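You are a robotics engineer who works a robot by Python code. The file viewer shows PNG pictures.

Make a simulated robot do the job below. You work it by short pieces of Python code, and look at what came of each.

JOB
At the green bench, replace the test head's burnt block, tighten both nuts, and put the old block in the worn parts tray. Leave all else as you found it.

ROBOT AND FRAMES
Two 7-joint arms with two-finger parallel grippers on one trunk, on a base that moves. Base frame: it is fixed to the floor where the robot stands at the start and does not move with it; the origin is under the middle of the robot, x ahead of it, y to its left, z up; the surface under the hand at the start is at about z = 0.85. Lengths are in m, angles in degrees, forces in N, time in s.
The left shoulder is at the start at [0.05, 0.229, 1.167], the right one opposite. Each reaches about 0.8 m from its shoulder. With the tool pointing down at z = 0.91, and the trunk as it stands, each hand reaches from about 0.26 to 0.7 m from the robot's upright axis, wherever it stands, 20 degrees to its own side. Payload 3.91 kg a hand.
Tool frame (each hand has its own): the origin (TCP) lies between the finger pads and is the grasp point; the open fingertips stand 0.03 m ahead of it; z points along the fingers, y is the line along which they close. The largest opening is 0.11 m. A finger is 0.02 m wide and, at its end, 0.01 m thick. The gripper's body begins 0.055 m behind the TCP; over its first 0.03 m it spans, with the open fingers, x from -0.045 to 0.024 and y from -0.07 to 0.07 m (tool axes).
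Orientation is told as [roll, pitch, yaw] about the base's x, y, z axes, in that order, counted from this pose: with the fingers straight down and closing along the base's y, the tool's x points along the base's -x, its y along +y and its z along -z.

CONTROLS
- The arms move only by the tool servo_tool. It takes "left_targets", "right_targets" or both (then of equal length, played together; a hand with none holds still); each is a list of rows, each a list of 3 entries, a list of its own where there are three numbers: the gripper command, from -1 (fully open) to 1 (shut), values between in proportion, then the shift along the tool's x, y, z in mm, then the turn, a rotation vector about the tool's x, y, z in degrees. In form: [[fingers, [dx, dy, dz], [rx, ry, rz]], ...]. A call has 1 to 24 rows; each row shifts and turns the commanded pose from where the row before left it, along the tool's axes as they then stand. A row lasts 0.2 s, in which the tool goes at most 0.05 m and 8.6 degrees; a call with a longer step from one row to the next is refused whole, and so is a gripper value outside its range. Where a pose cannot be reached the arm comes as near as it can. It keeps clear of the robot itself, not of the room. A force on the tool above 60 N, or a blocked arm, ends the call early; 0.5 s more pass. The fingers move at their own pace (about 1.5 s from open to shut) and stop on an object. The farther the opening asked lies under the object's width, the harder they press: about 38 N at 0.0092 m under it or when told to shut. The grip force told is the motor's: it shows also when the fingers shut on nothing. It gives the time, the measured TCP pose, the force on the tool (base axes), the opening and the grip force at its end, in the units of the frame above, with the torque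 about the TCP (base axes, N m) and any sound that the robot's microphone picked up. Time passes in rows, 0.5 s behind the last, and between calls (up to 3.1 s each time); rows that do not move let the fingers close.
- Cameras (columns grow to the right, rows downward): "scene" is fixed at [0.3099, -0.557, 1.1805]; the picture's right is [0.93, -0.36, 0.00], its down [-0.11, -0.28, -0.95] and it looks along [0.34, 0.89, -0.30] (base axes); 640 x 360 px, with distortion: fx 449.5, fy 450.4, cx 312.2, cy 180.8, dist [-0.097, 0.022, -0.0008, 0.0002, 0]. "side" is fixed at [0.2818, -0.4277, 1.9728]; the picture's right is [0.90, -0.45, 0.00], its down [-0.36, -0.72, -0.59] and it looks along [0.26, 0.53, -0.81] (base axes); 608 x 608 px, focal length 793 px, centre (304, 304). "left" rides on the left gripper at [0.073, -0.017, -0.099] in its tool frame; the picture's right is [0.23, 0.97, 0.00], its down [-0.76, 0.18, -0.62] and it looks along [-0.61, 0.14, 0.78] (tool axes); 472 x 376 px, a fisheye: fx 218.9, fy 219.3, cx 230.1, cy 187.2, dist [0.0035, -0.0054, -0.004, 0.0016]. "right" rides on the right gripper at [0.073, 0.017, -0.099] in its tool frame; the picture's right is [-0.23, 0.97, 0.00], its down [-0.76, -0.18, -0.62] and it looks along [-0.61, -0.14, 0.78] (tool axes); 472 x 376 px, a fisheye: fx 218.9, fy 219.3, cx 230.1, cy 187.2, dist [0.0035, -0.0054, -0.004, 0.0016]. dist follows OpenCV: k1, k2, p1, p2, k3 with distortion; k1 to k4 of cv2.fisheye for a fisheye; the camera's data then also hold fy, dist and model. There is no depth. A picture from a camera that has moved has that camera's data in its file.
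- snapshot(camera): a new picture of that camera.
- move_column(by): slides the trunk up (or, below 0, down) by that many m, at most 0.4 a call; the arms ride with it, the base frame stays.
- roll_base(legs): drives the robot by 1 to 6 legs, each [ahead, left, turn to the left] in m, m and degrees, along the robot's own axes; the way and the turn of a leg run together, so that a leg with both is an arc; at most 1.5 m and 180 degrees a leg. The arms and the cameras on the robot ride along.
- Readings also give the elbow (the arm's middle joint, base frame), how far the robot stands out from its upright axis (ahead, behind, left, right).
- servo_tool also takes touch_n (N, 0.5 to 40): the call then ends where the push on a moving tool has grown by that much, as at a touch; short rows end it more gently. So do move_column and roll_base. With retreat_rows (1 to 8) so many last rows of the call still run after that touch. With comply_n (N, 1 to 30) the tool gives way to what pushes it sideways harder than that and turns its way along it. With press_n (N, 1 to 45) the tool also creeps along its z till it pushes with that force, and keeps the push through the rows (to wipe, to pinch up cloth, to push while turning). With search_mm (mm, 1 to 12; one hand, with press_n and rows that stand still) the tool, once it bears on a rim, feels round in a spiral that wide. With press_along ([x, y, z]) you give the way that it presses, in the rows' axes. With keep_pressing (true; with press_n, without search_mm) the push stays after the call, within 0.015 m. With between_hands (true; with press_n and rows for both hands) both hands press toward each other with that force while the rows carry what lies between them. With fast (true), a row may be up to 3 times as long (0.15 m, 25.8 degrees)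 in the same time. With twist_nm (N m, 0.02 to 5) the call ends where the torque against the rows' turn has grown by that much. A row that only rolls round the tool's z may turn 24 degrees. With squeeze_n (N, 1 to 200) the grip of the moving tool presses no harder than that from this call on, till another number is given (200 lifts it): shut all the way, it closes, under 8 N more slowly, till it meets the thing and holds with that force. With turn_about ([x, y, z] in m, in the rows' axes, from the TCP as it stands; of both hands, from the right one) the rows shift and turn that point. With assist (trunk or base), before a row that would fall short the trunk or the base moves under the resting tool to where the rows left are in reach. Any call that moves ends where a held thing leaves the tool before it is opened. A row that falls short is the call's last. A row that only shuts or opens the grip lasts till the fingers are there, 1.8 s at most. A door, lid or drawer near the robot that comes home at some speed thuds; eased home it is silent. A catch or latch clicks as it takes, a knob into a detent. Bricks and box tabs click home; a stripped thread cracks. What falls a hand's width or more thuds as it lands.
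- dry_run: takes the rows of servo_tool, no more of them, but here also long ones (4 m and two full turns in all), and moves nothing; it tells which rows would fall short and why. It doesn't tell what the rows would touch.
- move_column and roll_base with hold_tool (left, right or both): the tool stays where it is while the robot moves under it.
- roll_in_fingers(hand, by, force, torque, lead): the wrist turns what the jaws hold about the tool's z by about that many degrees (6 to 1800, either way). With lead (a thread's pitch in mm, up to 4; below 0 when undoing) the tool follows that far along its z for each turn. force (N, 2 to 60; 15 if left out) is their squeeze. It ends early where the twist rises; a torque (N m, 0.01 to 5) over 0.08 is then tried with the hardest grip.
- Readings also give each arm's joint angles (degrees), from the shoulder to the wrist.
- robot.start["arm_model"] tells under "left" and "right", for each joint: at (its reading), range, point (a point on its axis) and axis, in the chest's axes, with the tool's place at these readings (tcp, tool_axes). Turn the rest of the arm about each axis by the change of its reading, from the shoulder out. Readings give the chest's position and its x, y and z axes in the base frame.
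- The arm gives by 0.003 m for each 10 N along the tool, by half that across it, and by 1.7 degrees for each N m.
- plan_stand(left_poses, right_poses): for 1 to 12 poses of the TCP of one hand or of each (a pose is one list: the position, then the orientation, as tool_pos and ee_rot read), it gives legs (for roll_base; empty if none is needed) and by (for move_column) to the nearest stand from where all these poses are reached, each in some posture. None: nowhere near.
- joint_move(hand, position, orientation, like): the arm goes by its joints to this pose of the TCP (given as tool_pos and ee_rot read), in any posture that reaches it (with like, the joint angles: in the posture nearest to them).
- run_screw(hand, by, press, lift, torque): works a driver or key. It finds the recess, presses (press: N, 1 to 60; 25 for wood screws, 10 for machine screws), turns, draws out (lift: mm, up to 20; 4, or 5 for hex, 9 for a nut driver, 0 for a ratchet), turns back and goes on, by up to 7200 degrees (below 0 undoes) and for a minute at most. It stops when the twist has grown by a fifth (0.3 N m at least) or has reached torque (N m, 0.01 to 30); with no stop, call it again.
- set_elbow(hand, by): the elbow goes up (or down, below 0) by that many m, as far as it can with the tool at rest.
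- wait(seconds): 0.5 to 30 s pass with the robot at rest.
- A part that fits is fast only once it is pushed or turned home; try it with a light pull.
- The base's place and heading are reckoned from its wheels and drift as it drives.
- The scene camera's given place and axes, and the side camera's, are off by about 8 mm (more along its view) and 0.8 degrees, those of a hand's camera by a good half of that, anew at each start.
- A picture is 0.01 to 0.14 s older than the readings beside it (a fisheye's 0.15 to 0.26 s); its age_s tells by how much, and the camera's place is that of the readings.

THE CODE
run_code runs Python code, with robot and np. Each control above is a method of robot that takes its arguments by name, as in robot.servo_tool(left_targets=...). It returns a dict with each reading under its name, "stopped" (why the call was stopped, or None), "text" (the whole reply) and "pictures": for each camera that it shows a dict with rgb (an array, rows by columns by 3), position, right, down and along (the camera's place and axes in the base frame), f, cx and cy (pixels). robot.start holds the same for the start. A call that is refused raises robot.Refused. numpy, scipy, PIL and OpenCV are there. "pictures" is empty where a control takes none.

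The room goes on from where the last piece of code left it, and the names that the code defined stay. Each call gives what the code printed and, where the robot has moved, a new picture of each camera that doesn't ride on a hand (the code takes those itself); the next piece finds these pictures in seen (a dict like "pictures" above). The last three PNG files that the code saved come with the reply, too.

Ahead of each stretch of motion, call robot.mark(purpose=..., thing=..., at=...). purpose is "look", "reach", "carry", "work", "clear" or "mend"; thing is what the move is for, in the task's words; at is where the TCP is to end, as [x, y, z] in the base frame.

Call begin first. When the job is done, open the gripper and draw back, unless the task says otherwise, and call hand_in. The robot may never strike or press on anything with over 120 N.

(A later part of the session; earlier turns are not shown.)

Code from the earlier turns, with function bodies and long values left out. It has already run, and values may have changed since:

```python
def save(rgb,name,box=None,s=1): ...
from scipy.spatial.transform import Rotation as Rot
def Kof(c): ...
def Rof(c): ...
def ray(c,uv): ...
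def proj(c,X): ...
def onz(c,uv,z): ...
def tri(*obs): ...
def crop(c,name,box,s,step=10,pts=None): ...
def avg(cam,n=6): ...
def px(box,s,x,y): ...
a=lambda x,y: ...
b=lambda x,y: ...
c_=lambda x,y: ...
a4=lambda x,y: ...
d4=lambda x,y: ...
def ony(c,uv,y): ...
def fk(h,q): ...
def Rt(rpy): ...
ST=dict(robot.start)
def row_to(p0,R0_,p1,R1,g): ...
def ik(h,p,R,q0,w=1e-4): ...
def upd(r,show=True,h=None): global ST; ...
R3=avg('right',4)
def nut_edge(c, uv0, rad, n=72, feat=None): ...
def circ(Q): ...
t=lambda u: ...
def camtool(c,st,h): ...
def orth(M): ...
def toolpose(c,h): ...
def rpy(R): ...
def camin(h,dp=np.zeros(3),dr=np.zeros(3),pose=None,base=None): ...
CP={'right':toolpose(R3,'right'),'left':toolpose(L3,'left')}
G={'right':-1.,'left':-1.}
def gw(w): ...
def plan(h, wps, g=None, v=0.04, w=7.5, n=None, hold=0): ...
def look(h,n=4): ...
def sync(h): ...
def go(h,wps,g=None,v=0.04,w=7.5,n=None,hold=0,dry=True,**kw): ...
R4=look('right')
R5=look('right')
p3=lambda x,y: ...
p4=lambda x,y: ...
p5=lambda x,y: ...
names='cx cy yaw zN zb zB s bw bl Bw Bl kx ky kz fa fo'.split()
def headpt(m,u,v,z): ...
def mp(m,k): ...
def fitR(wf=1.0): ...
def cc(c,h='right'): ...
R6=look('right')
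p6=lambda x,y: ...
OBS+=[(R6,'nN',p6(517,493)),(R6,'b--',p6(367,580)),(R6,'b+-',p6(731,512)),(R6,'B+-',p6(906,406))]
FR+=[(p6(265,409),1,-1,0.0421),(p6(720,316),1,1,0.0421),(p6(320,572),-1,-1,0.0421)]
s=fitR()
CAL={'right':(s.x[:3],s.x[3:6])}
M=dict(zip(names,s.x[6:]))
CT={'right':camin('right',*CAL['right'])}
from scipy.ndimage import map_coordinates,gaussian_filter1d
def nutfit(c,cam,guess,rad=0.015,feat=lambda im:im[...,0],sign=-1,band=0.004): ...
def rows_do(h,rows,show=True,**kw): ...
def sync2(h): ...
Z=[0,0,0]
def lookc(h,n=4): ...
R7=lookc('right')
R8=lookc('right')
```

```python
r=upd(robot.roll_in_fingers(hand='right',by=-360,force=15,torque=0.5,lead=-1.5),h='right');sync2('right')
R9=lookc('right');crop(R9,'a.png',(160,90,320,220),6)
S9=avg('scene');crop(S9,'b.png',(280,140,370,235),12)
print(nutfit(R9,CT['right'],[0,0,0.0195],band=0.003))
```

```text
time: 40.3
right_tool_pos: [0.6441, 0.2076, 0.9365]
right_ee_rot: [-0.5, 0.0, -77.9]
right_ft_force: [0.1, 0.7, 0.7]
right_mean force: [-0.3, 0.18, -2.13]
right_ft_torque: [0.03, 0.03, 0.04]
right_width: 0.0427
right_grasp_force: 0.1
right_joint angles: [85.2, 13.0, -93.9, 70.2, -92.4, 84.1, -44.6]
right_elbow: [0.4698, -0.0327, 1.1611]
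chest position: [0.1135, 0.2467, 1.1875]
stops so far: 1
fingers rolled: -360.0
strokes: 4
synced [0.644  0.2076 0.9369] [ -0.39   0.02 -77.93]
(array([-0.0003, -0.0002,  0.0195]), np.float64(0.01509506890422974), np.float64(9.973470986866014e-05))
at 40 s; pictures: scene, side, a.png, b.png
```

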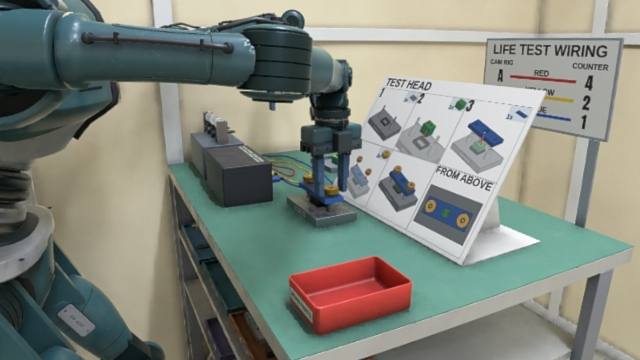

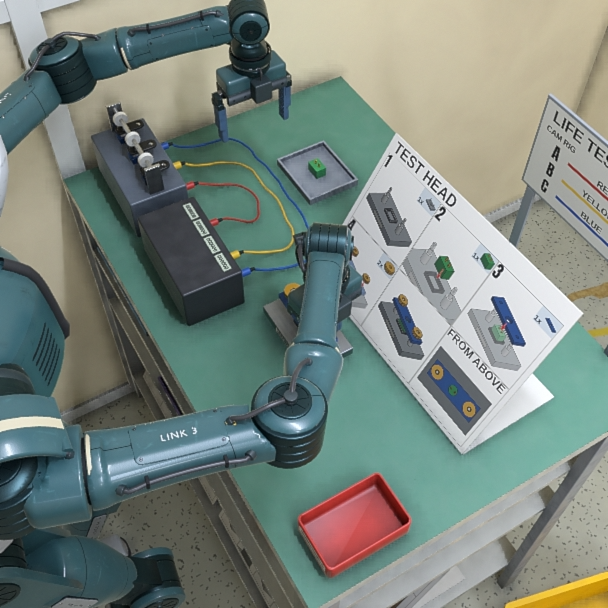

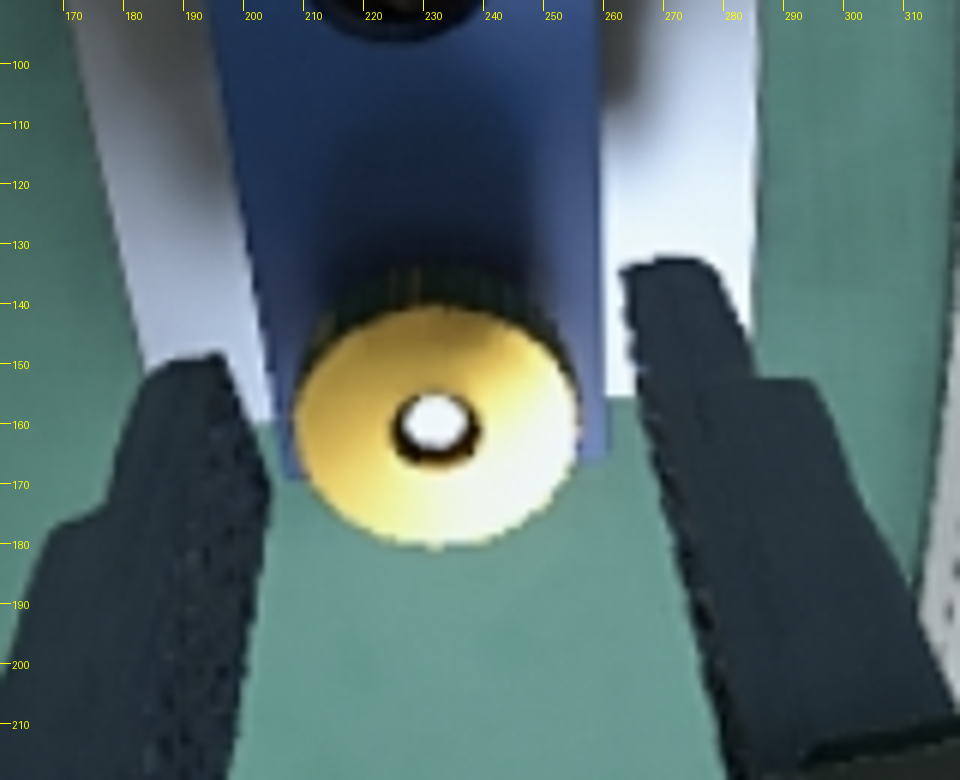

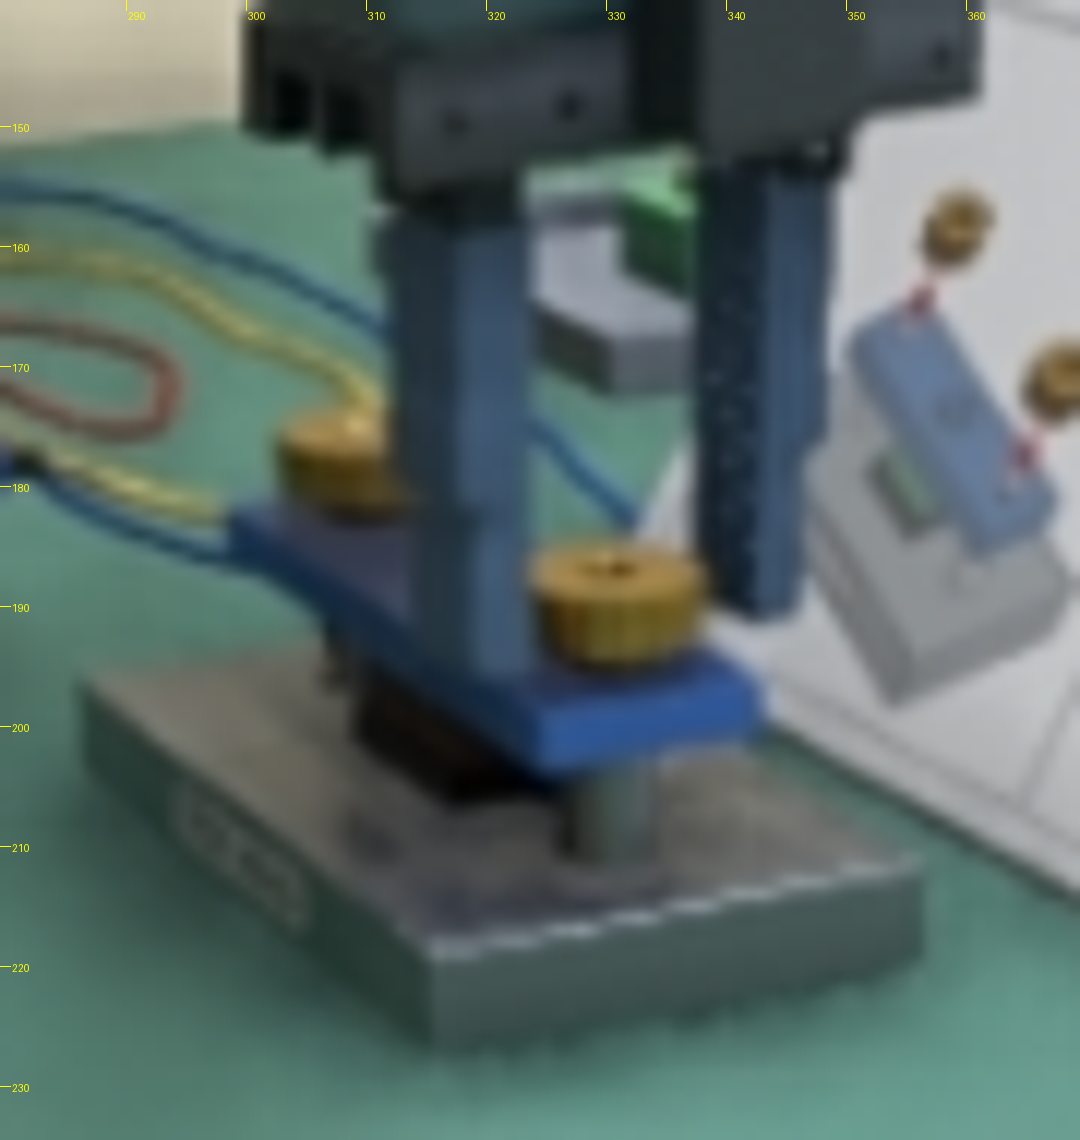

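```python
r=upd(robot.roll_in_fingers(hand='right',by=-1440,force=15,lead=-1.5),h='right');sync2('right')
R10=lookc('right');crop(R10,'a.png',(160,90,320,220),6)
S10=avg('scene');crop(S10,'b.png',(280,140,370,235),12)
print(nutfit(R10,CT['right'],[0,0,0.0195],band=0.003))
```

```text
time: 85.9
right_tool_pos: [0.6436, 0.2083, 0.9455]
right_ee_rot: [-0.6, 0.6, 22.4]
right_ft_force: [0.3, -0.4, -0.4]
right_ft_torque: [-0.01, 0.0, 0.0]
right_width: 0.0273
right_grasp_force: 14.2
right_joint angles: [85.3, 12.8, -92.1, 70.5, -93.5, 86.3, -144.7]
right_elbow: [0.4678, -0.033, 1.1621]
chest position: [0.1134, 0.2467, 1.1874]
stops so far: 1
fingers rolled: -1180.0
strokes: 8
stopped: it has come off its thread and is still held
synced [0.6435 0.2085 0.9458] [-0.59  0.33 22.5 ]
(array([-0.0005, -0.    ,  0.0195]), np.float64(0.014895903677854755), np.float64(0.00025455586763812894))
at 86 s; pictures: scene, side, a.png, b.png
```

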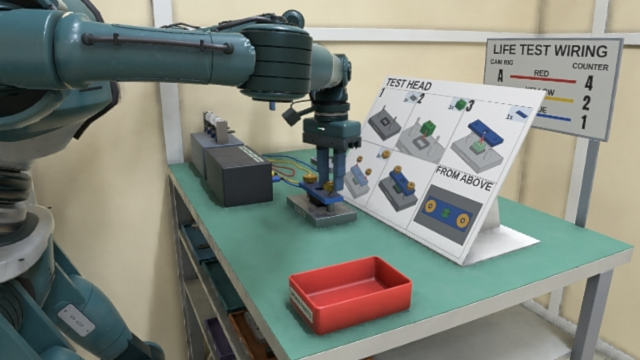

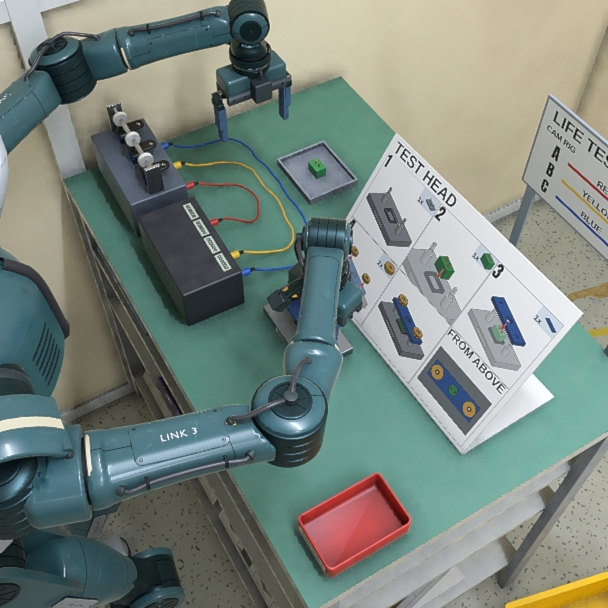

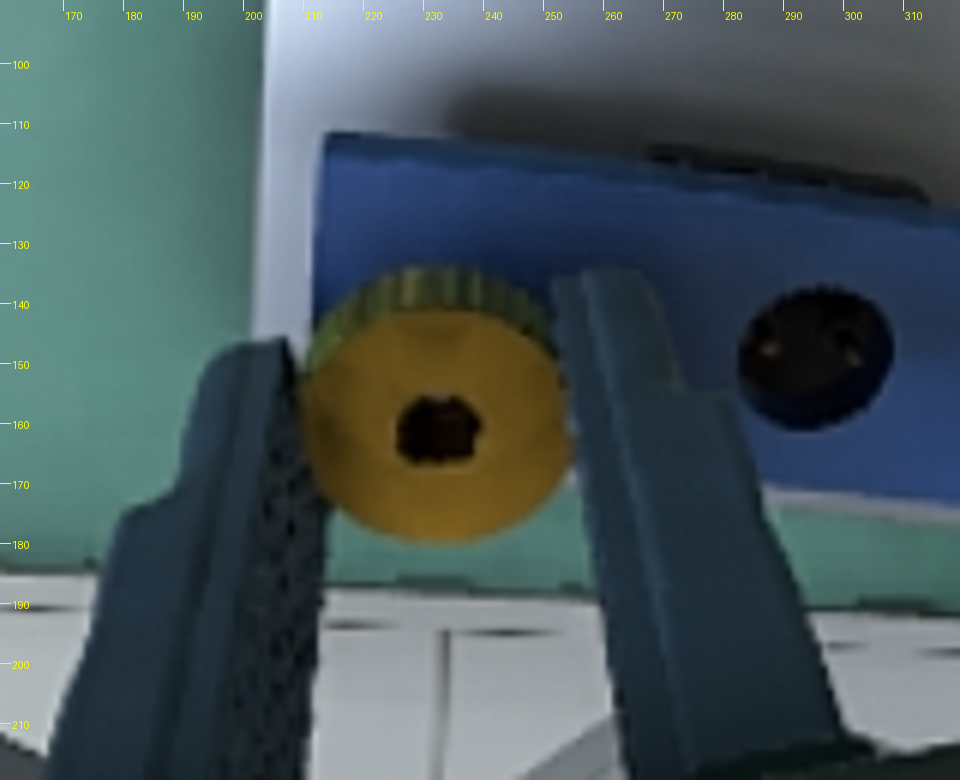

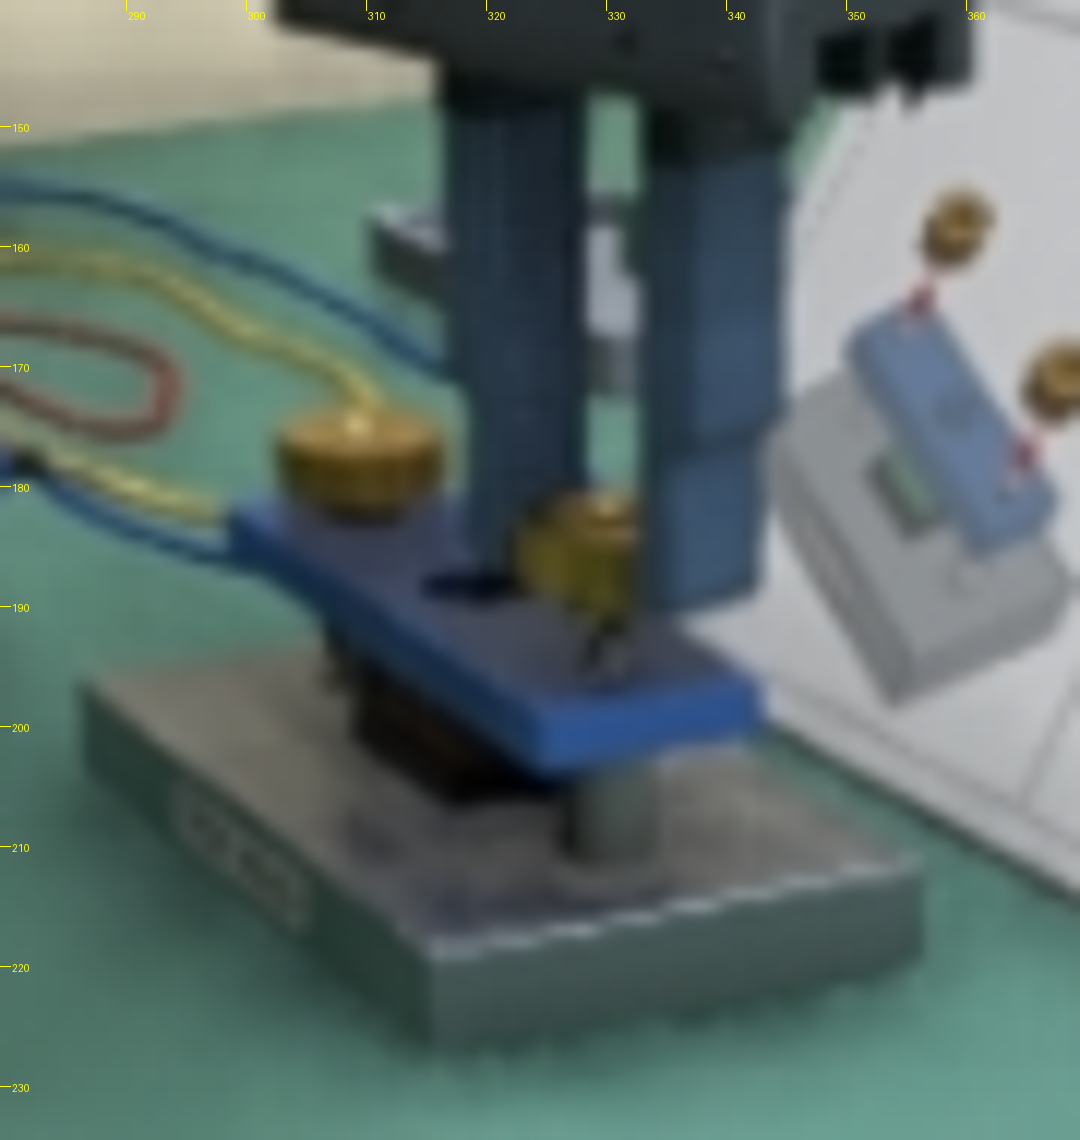

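```python
robot.mark(purpose='carry',thing='near nut: set aside on the bench',at=[0.545,0.16,0.884])
p=CP['right'][0].copy();OFFN=(p.copy(),CP['right'][1].copy())
def chain(h,segs,dry=True,**kw):
    # several planned stretches in one call
    keep=(CP[h],G[h]);rows=[]
    for sg in segs:
        rr,end=plan(h,**sg);rows+=rr;CP[h]=end;G[h]=rr[-1][0]
    CP[h],G[h]=keep
    if dry:
        t=robot.dry_run(**{h+'_targets':rows})['text']
        if 'fall short' in t: print('DRY:',t); raise RuntimeError('dry run')
    r=rows_do(h,rows,**kw);print('rows',len(rows),'cmd',CP[h][0],rpy(CP[h][1]).round(1));return r
chain('right',[dict(wps=[(p+[0,0,0.014],None)],g=1,n=2),dict(wps=[([0.625,0.198,0.968],[0,0,10]),([0.565,0.168,0.945],[0,0,-25]),([0.545,0.16,0.893],[0,0,-40])],v=0.025)],squeeze_n=15)
chain('right',[dict(wps=[([0.545,0.16,0.879],None)],n=7)],touch_n=2.5,dry=False)
R11=lookc('right');save(R11['rgb'],'a.png',None,3)
S11=avg('scene');crop(S11,'b.png',(260,150,370,245),10)
```

```text
time: 89.0
right_tool_pos: [0.5457, 0.1573, 0.8931]
right_ee_rot: [-0.3, 0.1, -39.7]
right_ft_force: [0.8, -0.4, -0.5]
right_ft_torque: [0.0, -0.03, -0.01]
right_width: 0.0273
right_grasp_force: 14.0
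right_joint angles: [78.6, 29.2, -94.6, 100.2, -101.5, 82.2, -68.1]
right_elbow: [0.4359, -0.1137, 1.1283]
right joints allow a turn about the tool's z of: [250.0, -100.0]
chest position: [0.1133, 0.2467, 1.1875]
stops so far: 1
rows 13 cmd [0.545 0.16  0.893] [ -0.  -0. -40.]
time: 90.8
right_tool_pos: [0.5442, 0.1591, 0.8849]
right_ee_rot: [-0.3, 0.0, -40.0]
right_ft_force: [-0.8, -0.1, 0.1]
right_ft_torque: [-0.03, 0.0, 0.01]
right_width: 0.0273
right_grasp_force: 13.9
right_joint angles: [77.7, 29.0, -95.1, 99.7, -102.5, 81.3, -68.0]
right_elbow: [0.4371, -0.1136, 1.1259]
right joints allow a turn about the tool's z of: [260.0, -100.0]
chest position: [0.1133, 0.2467, 1.1874]
stops so far: 1
stopped in row 7 (right hand): the force on the tool changed by as much as was asked; the commanded pose now lies on the row's line, as far along as the tool got
synced [0.5444 0.1594 0.8836] [ -0.28  -0.05 -40.02]
rows 7 cmd [0.5444 0.1594 0.8836] [ -0.3  -0.1 -40. ]
at 91 s; pictures: scene, side, a.png, b.png
```

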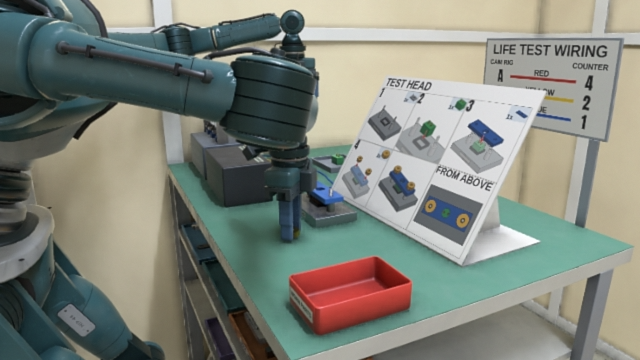

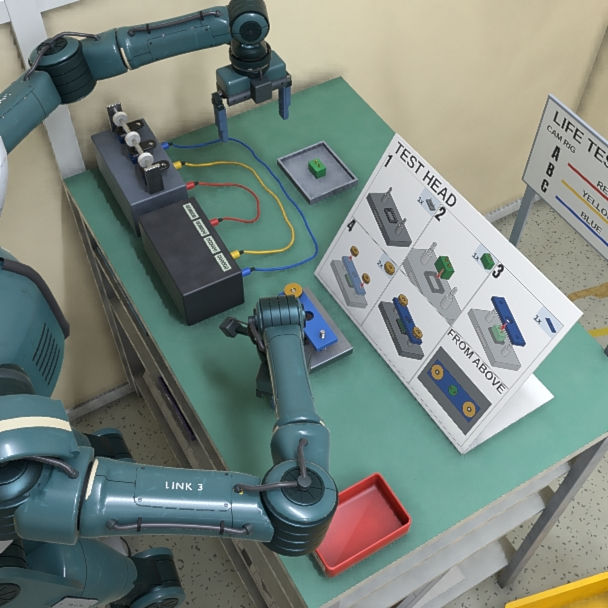

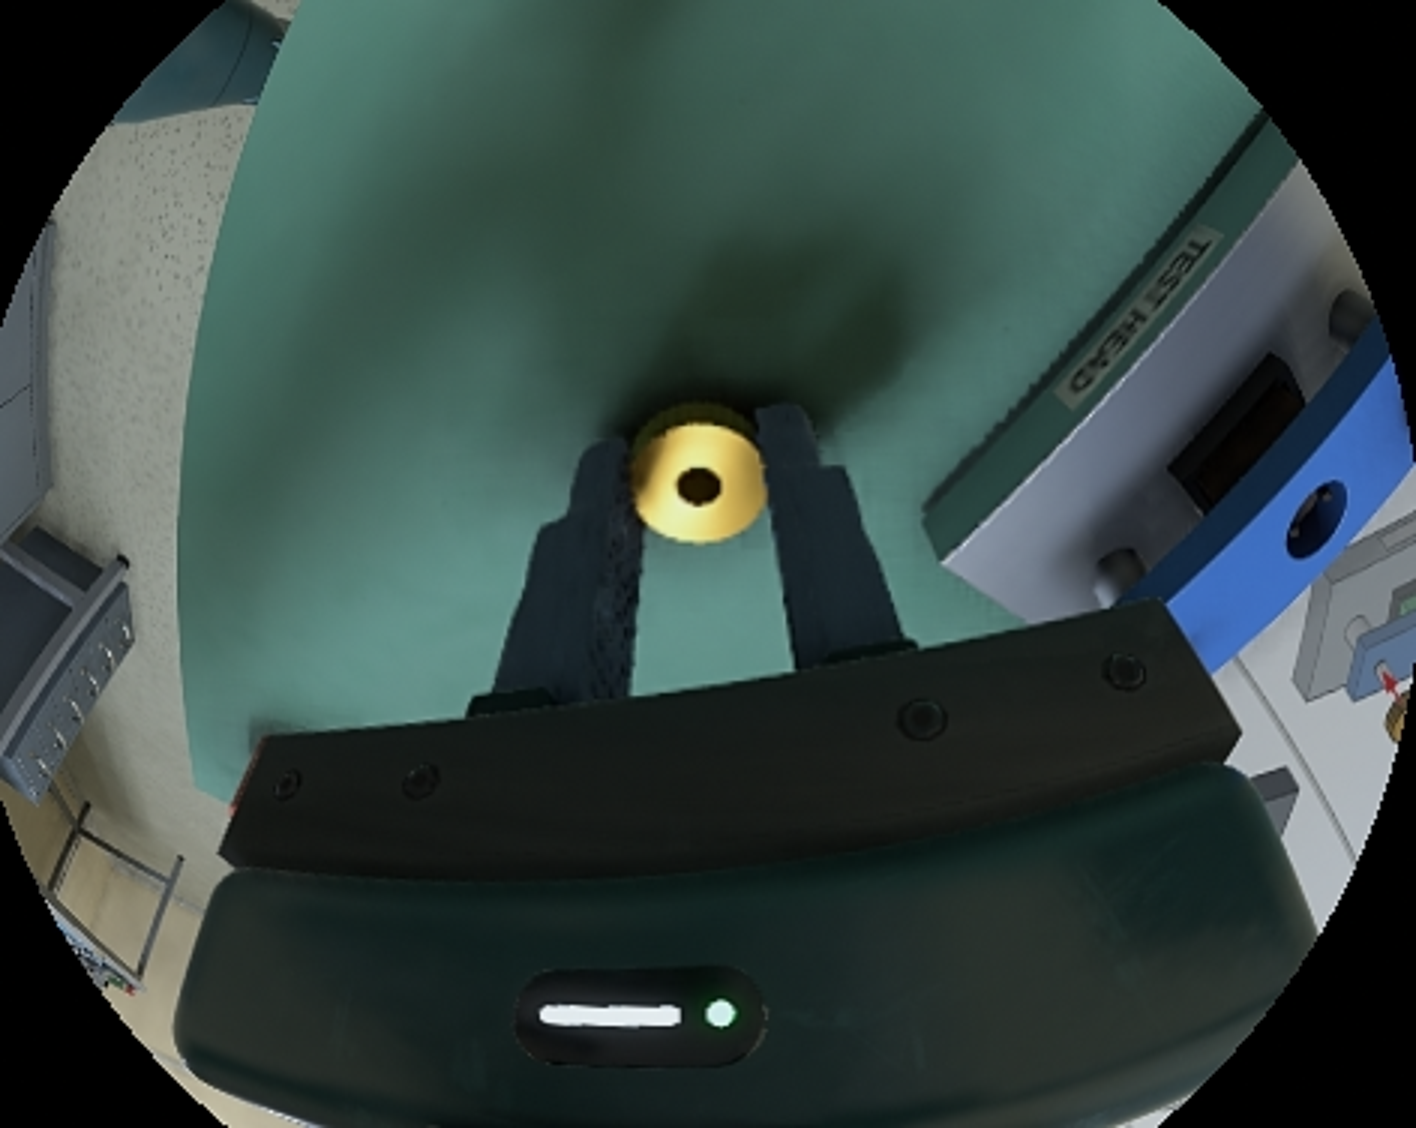

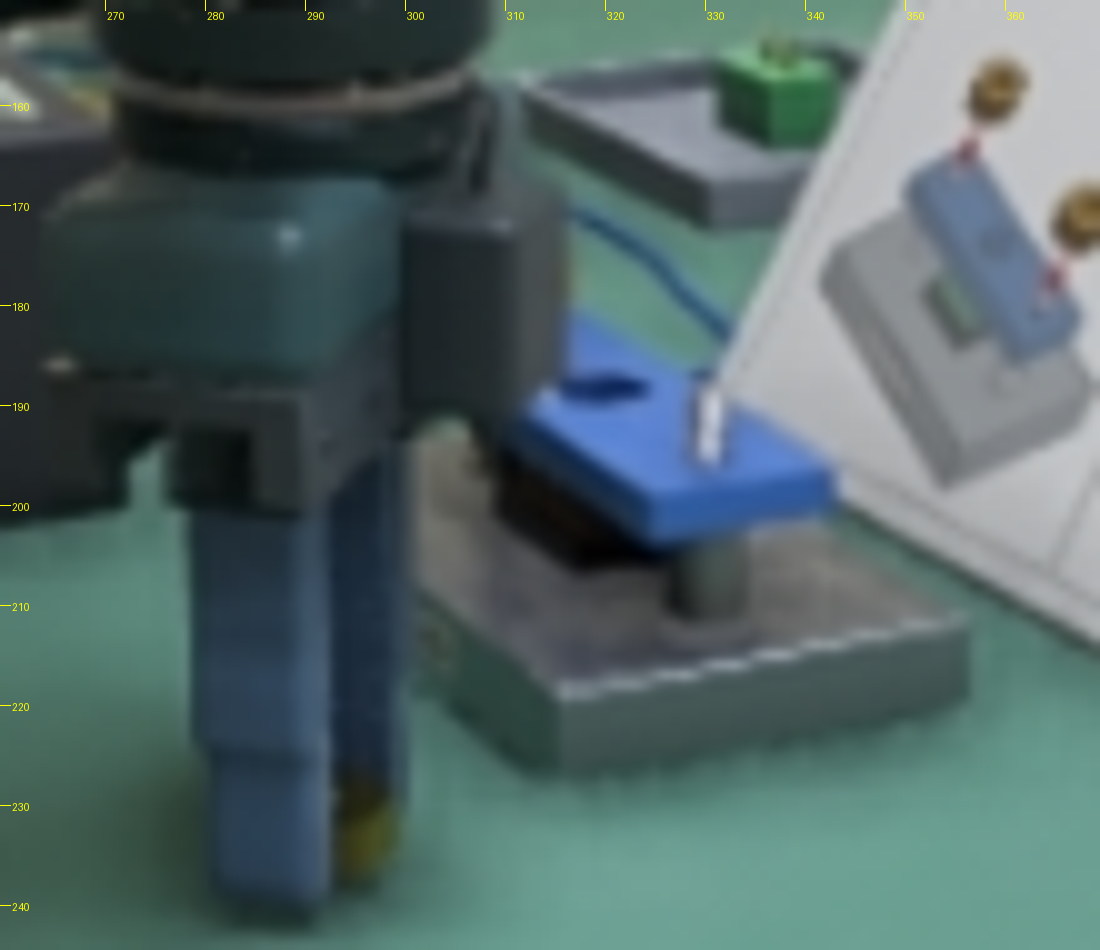

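```python
NUT1=CP['right'][0].copy()
robot.mark(purpose='clear',thing='near nut',at=[0.545,0.16,0.92])
rows_do('right',[[gw(0.042),Z,Z]],show=False)
R12=lookc('right');print(nutfit(R12,CT['right'],[0,0,0.0195],band=0.003))
robot.mark(purpose='reach',thing='far nut',at=[0.638,0.3043,0.934])
chain('right',[dict(wps=[(NUT1+[0,0,0.02],None),([0.565,0.195,0.96],[0,0,-55]),([0.625,0.285,0.975],[0,0,-80]),([0.638,0.3043,0.955],[0,0,-86])],v=0.025)])
R13=lookc('right');save(R13['rgb'],'a.png',None,3)
print(nutfit(R13,cc(R13),[0.638,0.304,0.914]),R13['mpose'][0])
```

```text
(array([-0.0002, -0.    ,  0.0195]), np.float64(0.015105060401900388), np.float64(9.13516598787991e-05))
time: 94.3
right_tool_pos: [0.638, 0.3041, 0.9555]
right_ee_rot: [-0.1, 0.4, -86.2]
right_ft_force: [-0.5, 0.2, -0.1]
right_ft_torque: [0.03, 0.03, 0.01]
right_width: 0.0417
right_grasp_force: 0.0
right_joint angles: [84.2, -3.3, -88.4, 56.3, -95.6, 88.1, -34.3]
right_elbow: [0.4688, 0.0569, 1.1577]
right joints allow a turn about the tool's z of: [210.0, -130.0]
chest position: [0.1133, 0.2466, 1.1875]
stops so far: 1
rows 12 cmd [0.638  0.3043 0.955 ] [  0.   0. -86.]
(array([0.6372, 0.3029, 0.914 ]), np.float64(0.01524853813654009), np.float64(0.00010748682678428552)) [0.6382 0.305  0.9558]
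at 94 s; pictures: scene, side, a.png
```

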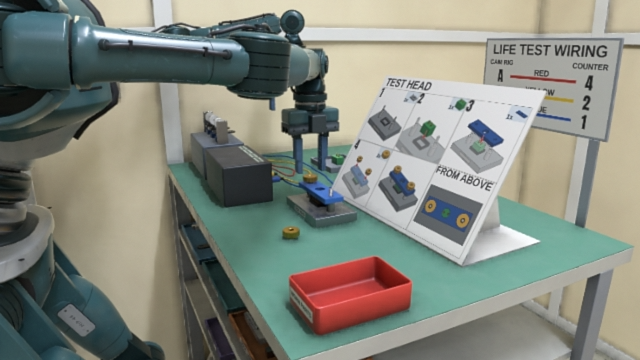

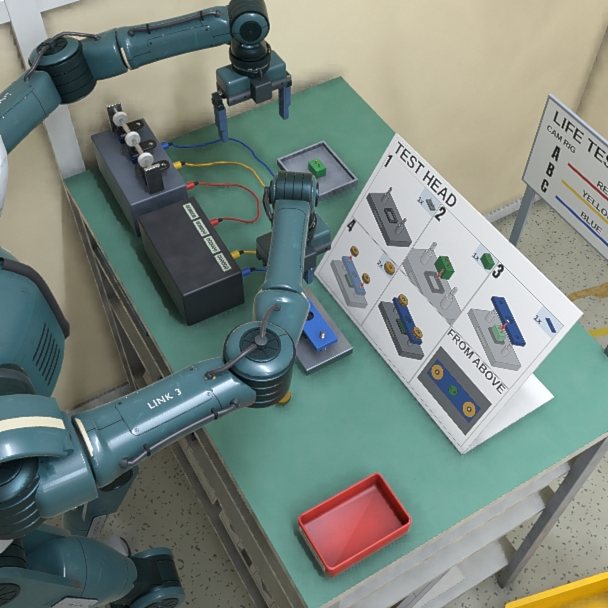

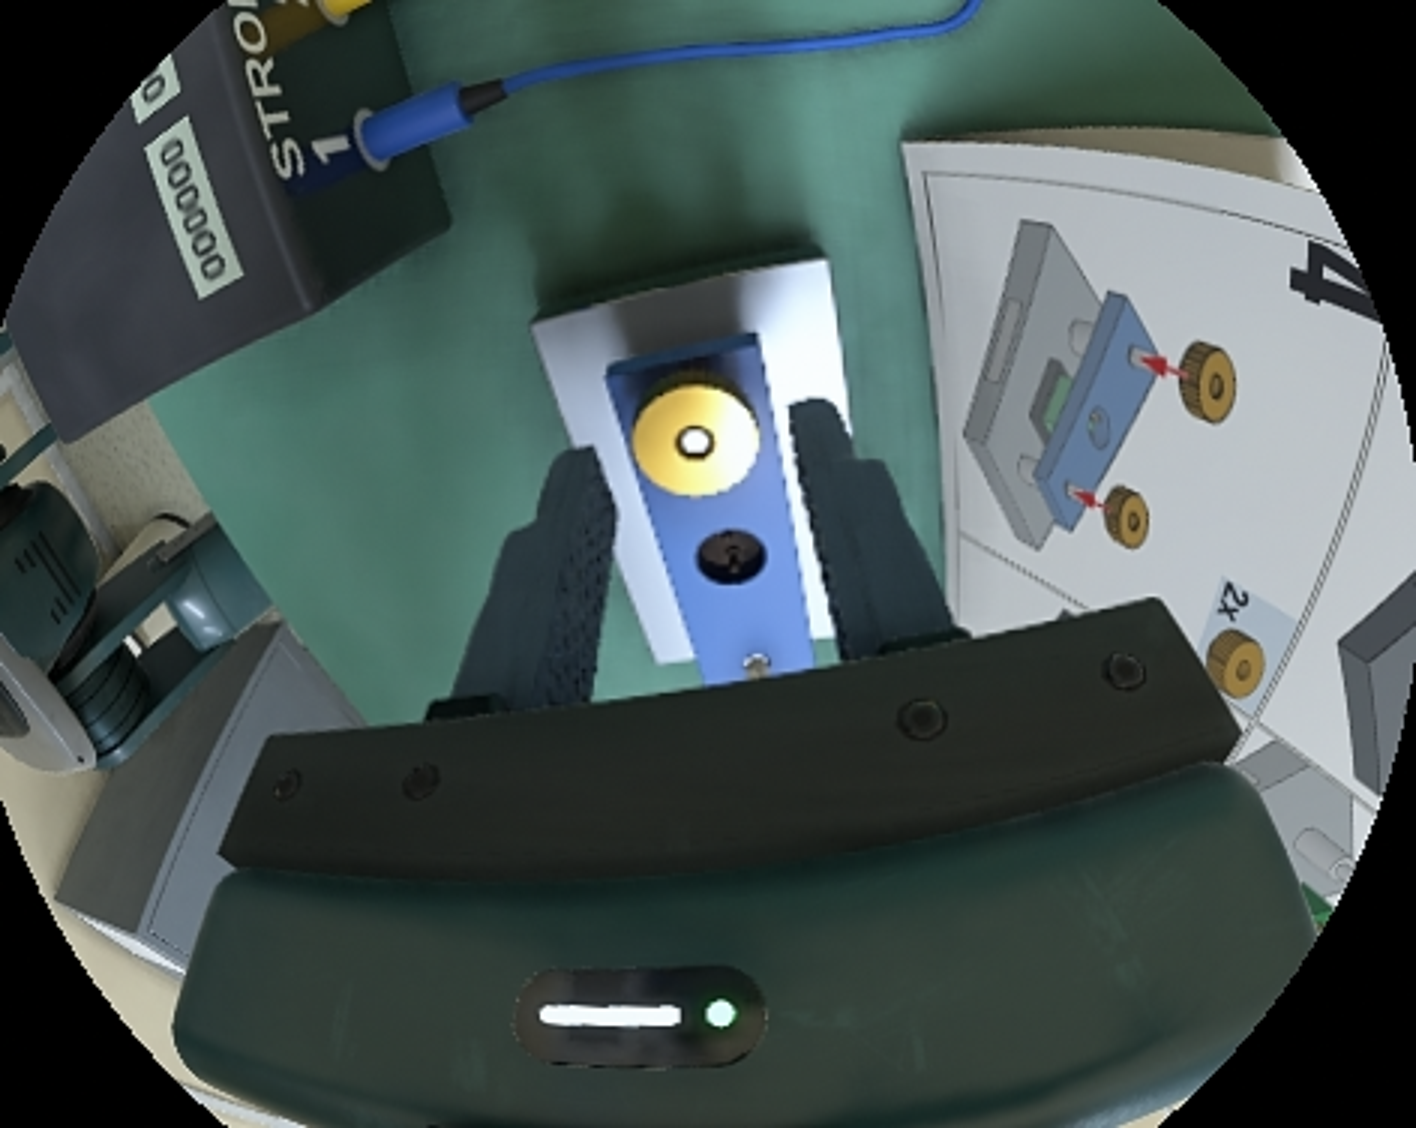

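```python
chain('right',[dict(wps=[([0.6372,0.3036,0.9342],[0.1,-0.3,-86])],v=0.008)],dry=False,show=False)
R14=lookc('right');n=nutfit(R14,CT['right'],[0,0,0.0195],band=0.003);print(n)
assert np.abs(n[0][:2]).max()<0.002
robot.mark(purpose='work',thing='far nut: undo',at=[0.6372,0.3036,0.944])
rows_do('right',[[1,[(n[0][0]+0.0003)*1000,n[0][1]*1000,0],Z],[1,Z,Z]],squeeze_n=30)
GF=CP['right'][0].copy()
rows_do('right',[[1,Z,[0,0,-3]]])
```

```text
rows 4 cmd [0.6372 0.3036 0.9342] [  0.1  -0.3 -86. ]
(array([ 0.0003, -0.0009,  0.0195]), np.float64(0.015004260298157737), np.float64(9.522175591191156e-05))
time: 96.0
right_tool_pos: [0.6372, 0.3053, 0.9348]
right_ee_rot: [0.3, -0.3, -86.1]
right_ft_force: [-0.3, -0.2, -0.5]
right_ft_torque: [0.1, -0.07, 0.0]
right_width: 0.028
right_grasp_force: 26.6
right_joint angles: [82.5, -3.5, -89.9, 56.3, -97.0, 86.3, -34.0]
right_elbow: [0.4684, 0.059, 1.1479]
right joints allow a turn about the tool's z of: [210.0, -130.0]
chest position: [0.1135, 0.2467, 1.1874]
stops so far: 1
time: 96.5
right_tool_pos: [0.6372, 0.3052, 0.9348]
right_ee_rot: [0.2, -0.2, -83.2]
right_ft_force: [0.7, 2.6, 0.4]
right_ft_torque: [-0.03, -0.18, -0.04]
right_width: 0.0278
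right_grasp_force: 26.2
right_joint angles: [82.5, -3.3, -89.9, 56.4, -96.8, 86.2, -37.0]
right_elbow: [0.4684, 0.059, 1.1479]
right joints allow a turn about the tool's z of: [210.0, -130.0]
chest position: [0.1134, 0.2469, 1.1874]
stops so far: 1
at 97 s; pictures: scene, side
```

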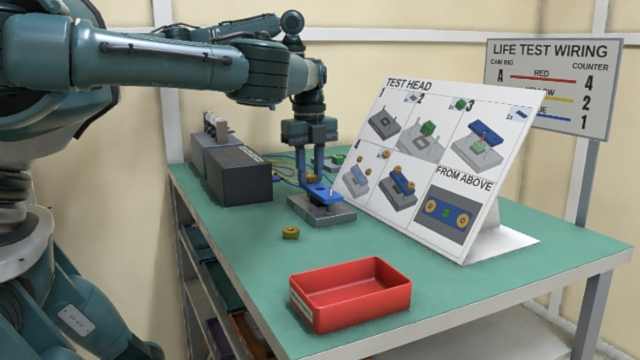

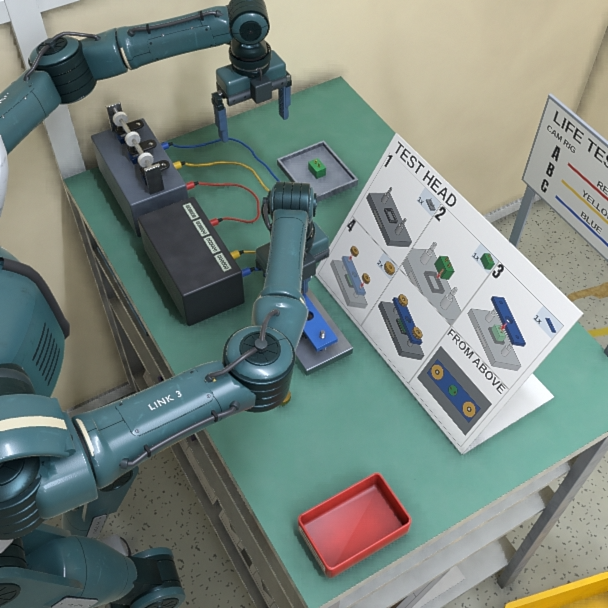

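```python
r=upd(robot.roll_in_fingers(hand='right',by=-1800,force=15,torque=0.5,lead=-1.5),h='right');sync2('right')
R15=lookc('right');crop(R15,'a.png',(160,90,320,220),6)
S15=avg('scene');crop(S15,'b.png',(275,140,370,245),10)
print(nutfit(R15,CT['right'],[0,0,0.0195],band=0.003))
```

```text
time: 159.4
right_tool_pos: [0.6365, 0.3036, 0.9465]
right_ee_rot: [0.0, 0.1, 26.9]
right_ft_force: [0.6, 0.5, -0.7]
right_ft_torque: [-0.01, -0.01, 0.0]
right_width: 0.0276
right_grasp_force: 14.5
right_joint angles: [86.5, -3.4, -94.9, 56.3, -90.3, 84.2, -147.1]
right_elbow: [0.4702, 0.0553, 1.1659]
chest position: [0.1134, 0.2467, 1.1874]
stops so far: 1
fingers rolled: -1550.0
strokes: 10
stopped: it has come off its thread and is still held
synced [0.6372 0.3041 0.9462] [-0.01  0.06 26.93]
(array([-0.0005,  0.0001,  0.0195]), np.float64(0.015081507327325234), np.float64(0.00022471058523150598))
at 159 s; pictures: scene, side, a.png, b.png
```

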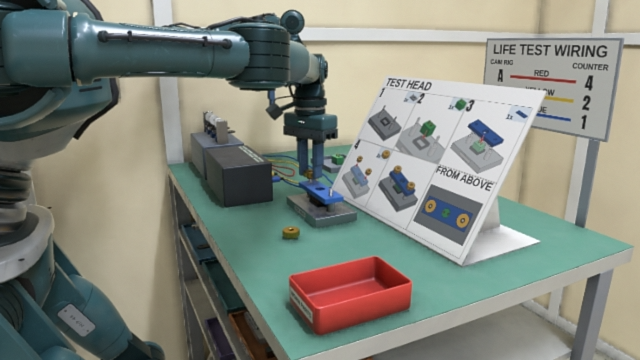

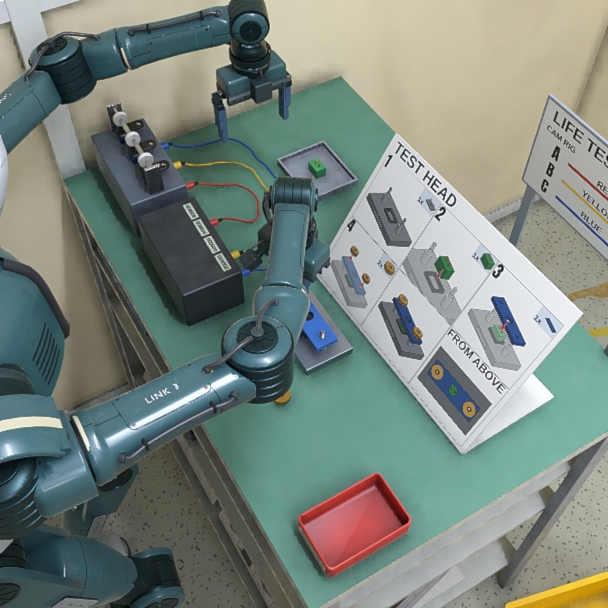

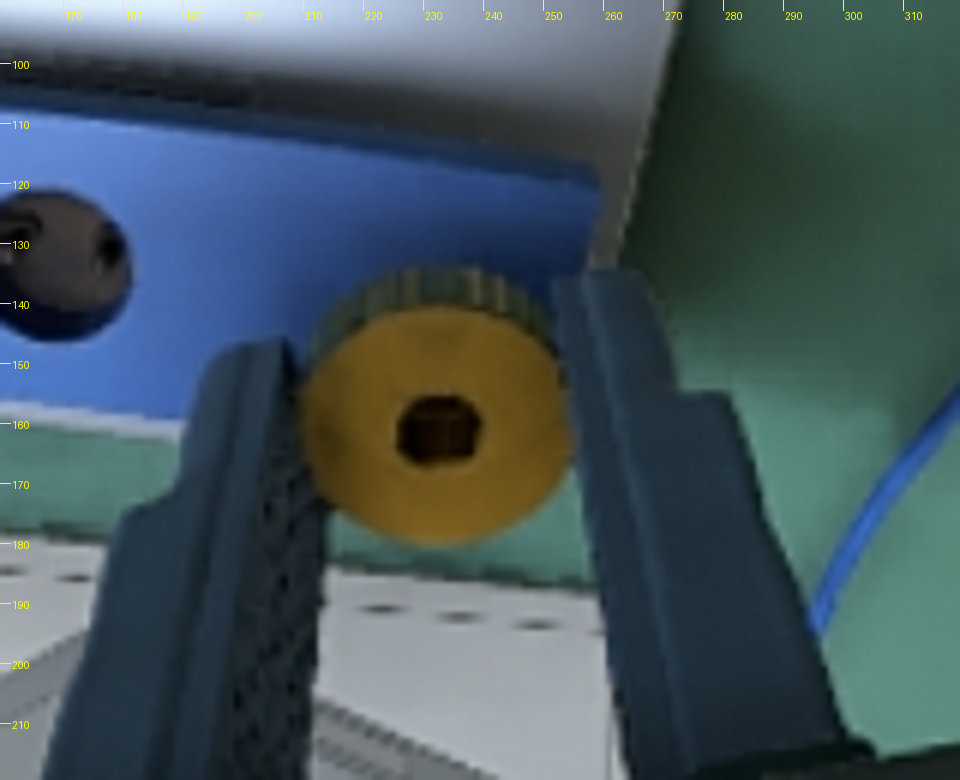

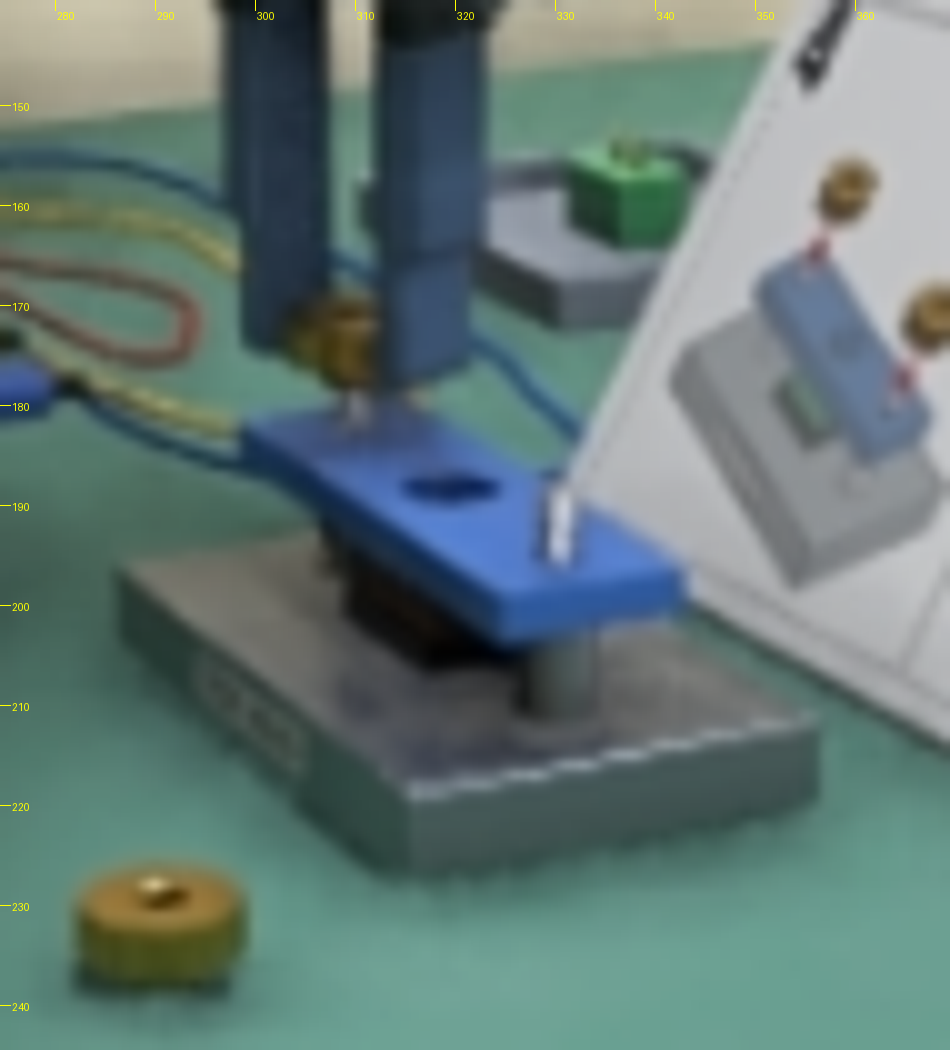

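```python
robot.mark(purpose='carry',thing='far nut: set aside on the bench',at=[0.54,0.235,0.8835])
p=CP['right'][0].copy();OFFF=(p.copy(),CP['right'][1].copy())
chain('right',[dict(wps=[(p+[0,0,0.014],None)],g=1,n=2),dict(wps=[([0.618,0.29,0.968],[0,0,15]),([0.56,0.248,0.945],[0,0,-18]),([0.54,0.235,0.890],[0,0,-30])],v=0.025)],squeeze_n=15,show=False)
r=chain('right',[dict(wps=[([0.54,0.235,0.879],None)],n=6)],touch_n=2.5,dry=False)
assert r['stopped']
NUT2=CP['right'][0].copy()
robot.mark(purpose='clear',thing='far nut',at=[0.54,0.235,0.92])
rows_do('right',[[gw(0.042),Z,Z]],show=False)
R16=lookc('right');print(nutfit(R16,CT['right'],[0,0,0.0195],band=0.003))
C=np.array([0.6404,0.2556]);YH=3.6
robot.mark(purpose='reach',thing='clamp bar',at=[C[0],C[1],0.922])
chain('right',[dict(wps=[(NUT2+[0,0,0.02],None),([0.565,0.24,0.955],[0,0,-48]),([0.625,0.253,0.968],[0,0,-78]),([C[0],C[1],0.948],[0,0,YH-90])],v=0.025,g=gw(0.054))])
R17=lookc('right');save(R17['rgb'],'a.png',None,3);crop(R17,'b.png',(160,20,310,220),7);save(R16['rgb'],'c.png',(280,60,472,260),6)
```

```text
rows 13 cmd [0.54  0.235 0.89 ] [ -0.   0. -30.]
time: 164.1
right_tool_pos: [0.5394, 0.2343, 0.8828]
right_ee_rot: [0.0, 0.0, -29.9]
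right_ft_force: [0.0, -0.6, 0.5]
right_ft_torque: [0.01, 0.02, -0.02]
right_width: 0.0276
right_grasp_force: 14.5
right_joint angles: [81.5, 16.0, -100.1, 92.9, -98.9, 78.1, -71.7]
right_elbow: [0.463, -0.0492, 1.1364]
right joints allow a turn about the tool's z of: [260.0, -100.0]
chest position: [0.1133, 0.2467, 1.1874]
stops so far: 1
stopped in row 6 (right hand): the force on the tool changed by as much as was asked; the commanded pose now lies on the row's line, as far along as the tool got
synced [0.5397 0.2345 0.8831] [  0.12   0.02 -29.82]
rows 6 cmd [0.5397 0.2345 0.8831] [  0.1   0.  -29.8]
(array([-0.0003, -0.0001,  0.0195]), np.float64(0.015074796406037278), np.float64(7.663870411416668e-05))
time: 167.3
right_tool_pos: [0.6398, 0.2553, 0.949]
right_ee_rot: [-0.2, -0.1, -86.5]
right_ft_force: [-0.2, 0.1, 0.3]
right_ft_torque: [0.03, 0.0, -0.03]
right_width: 0.0537
right_grasp_force: 0.2
right_joint angles: [86.4, 5.2, -93.6, 64.7, -91.5, 85.1, -33.9]
right_elbow: [0.4711, 0.0096, 1.1639]
right joints allow a turn about the tool's z of: [200.0, -130.0]
chest position: [0.1133, 0.2466, 1.1875]
stops so far: 1
rows 11 cmd [0.6404 0.2556 0.948 ] [ -0.   -0.  -86.4]
at 167 s; pictures: scene, side, a.png, b.png, c.png
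```

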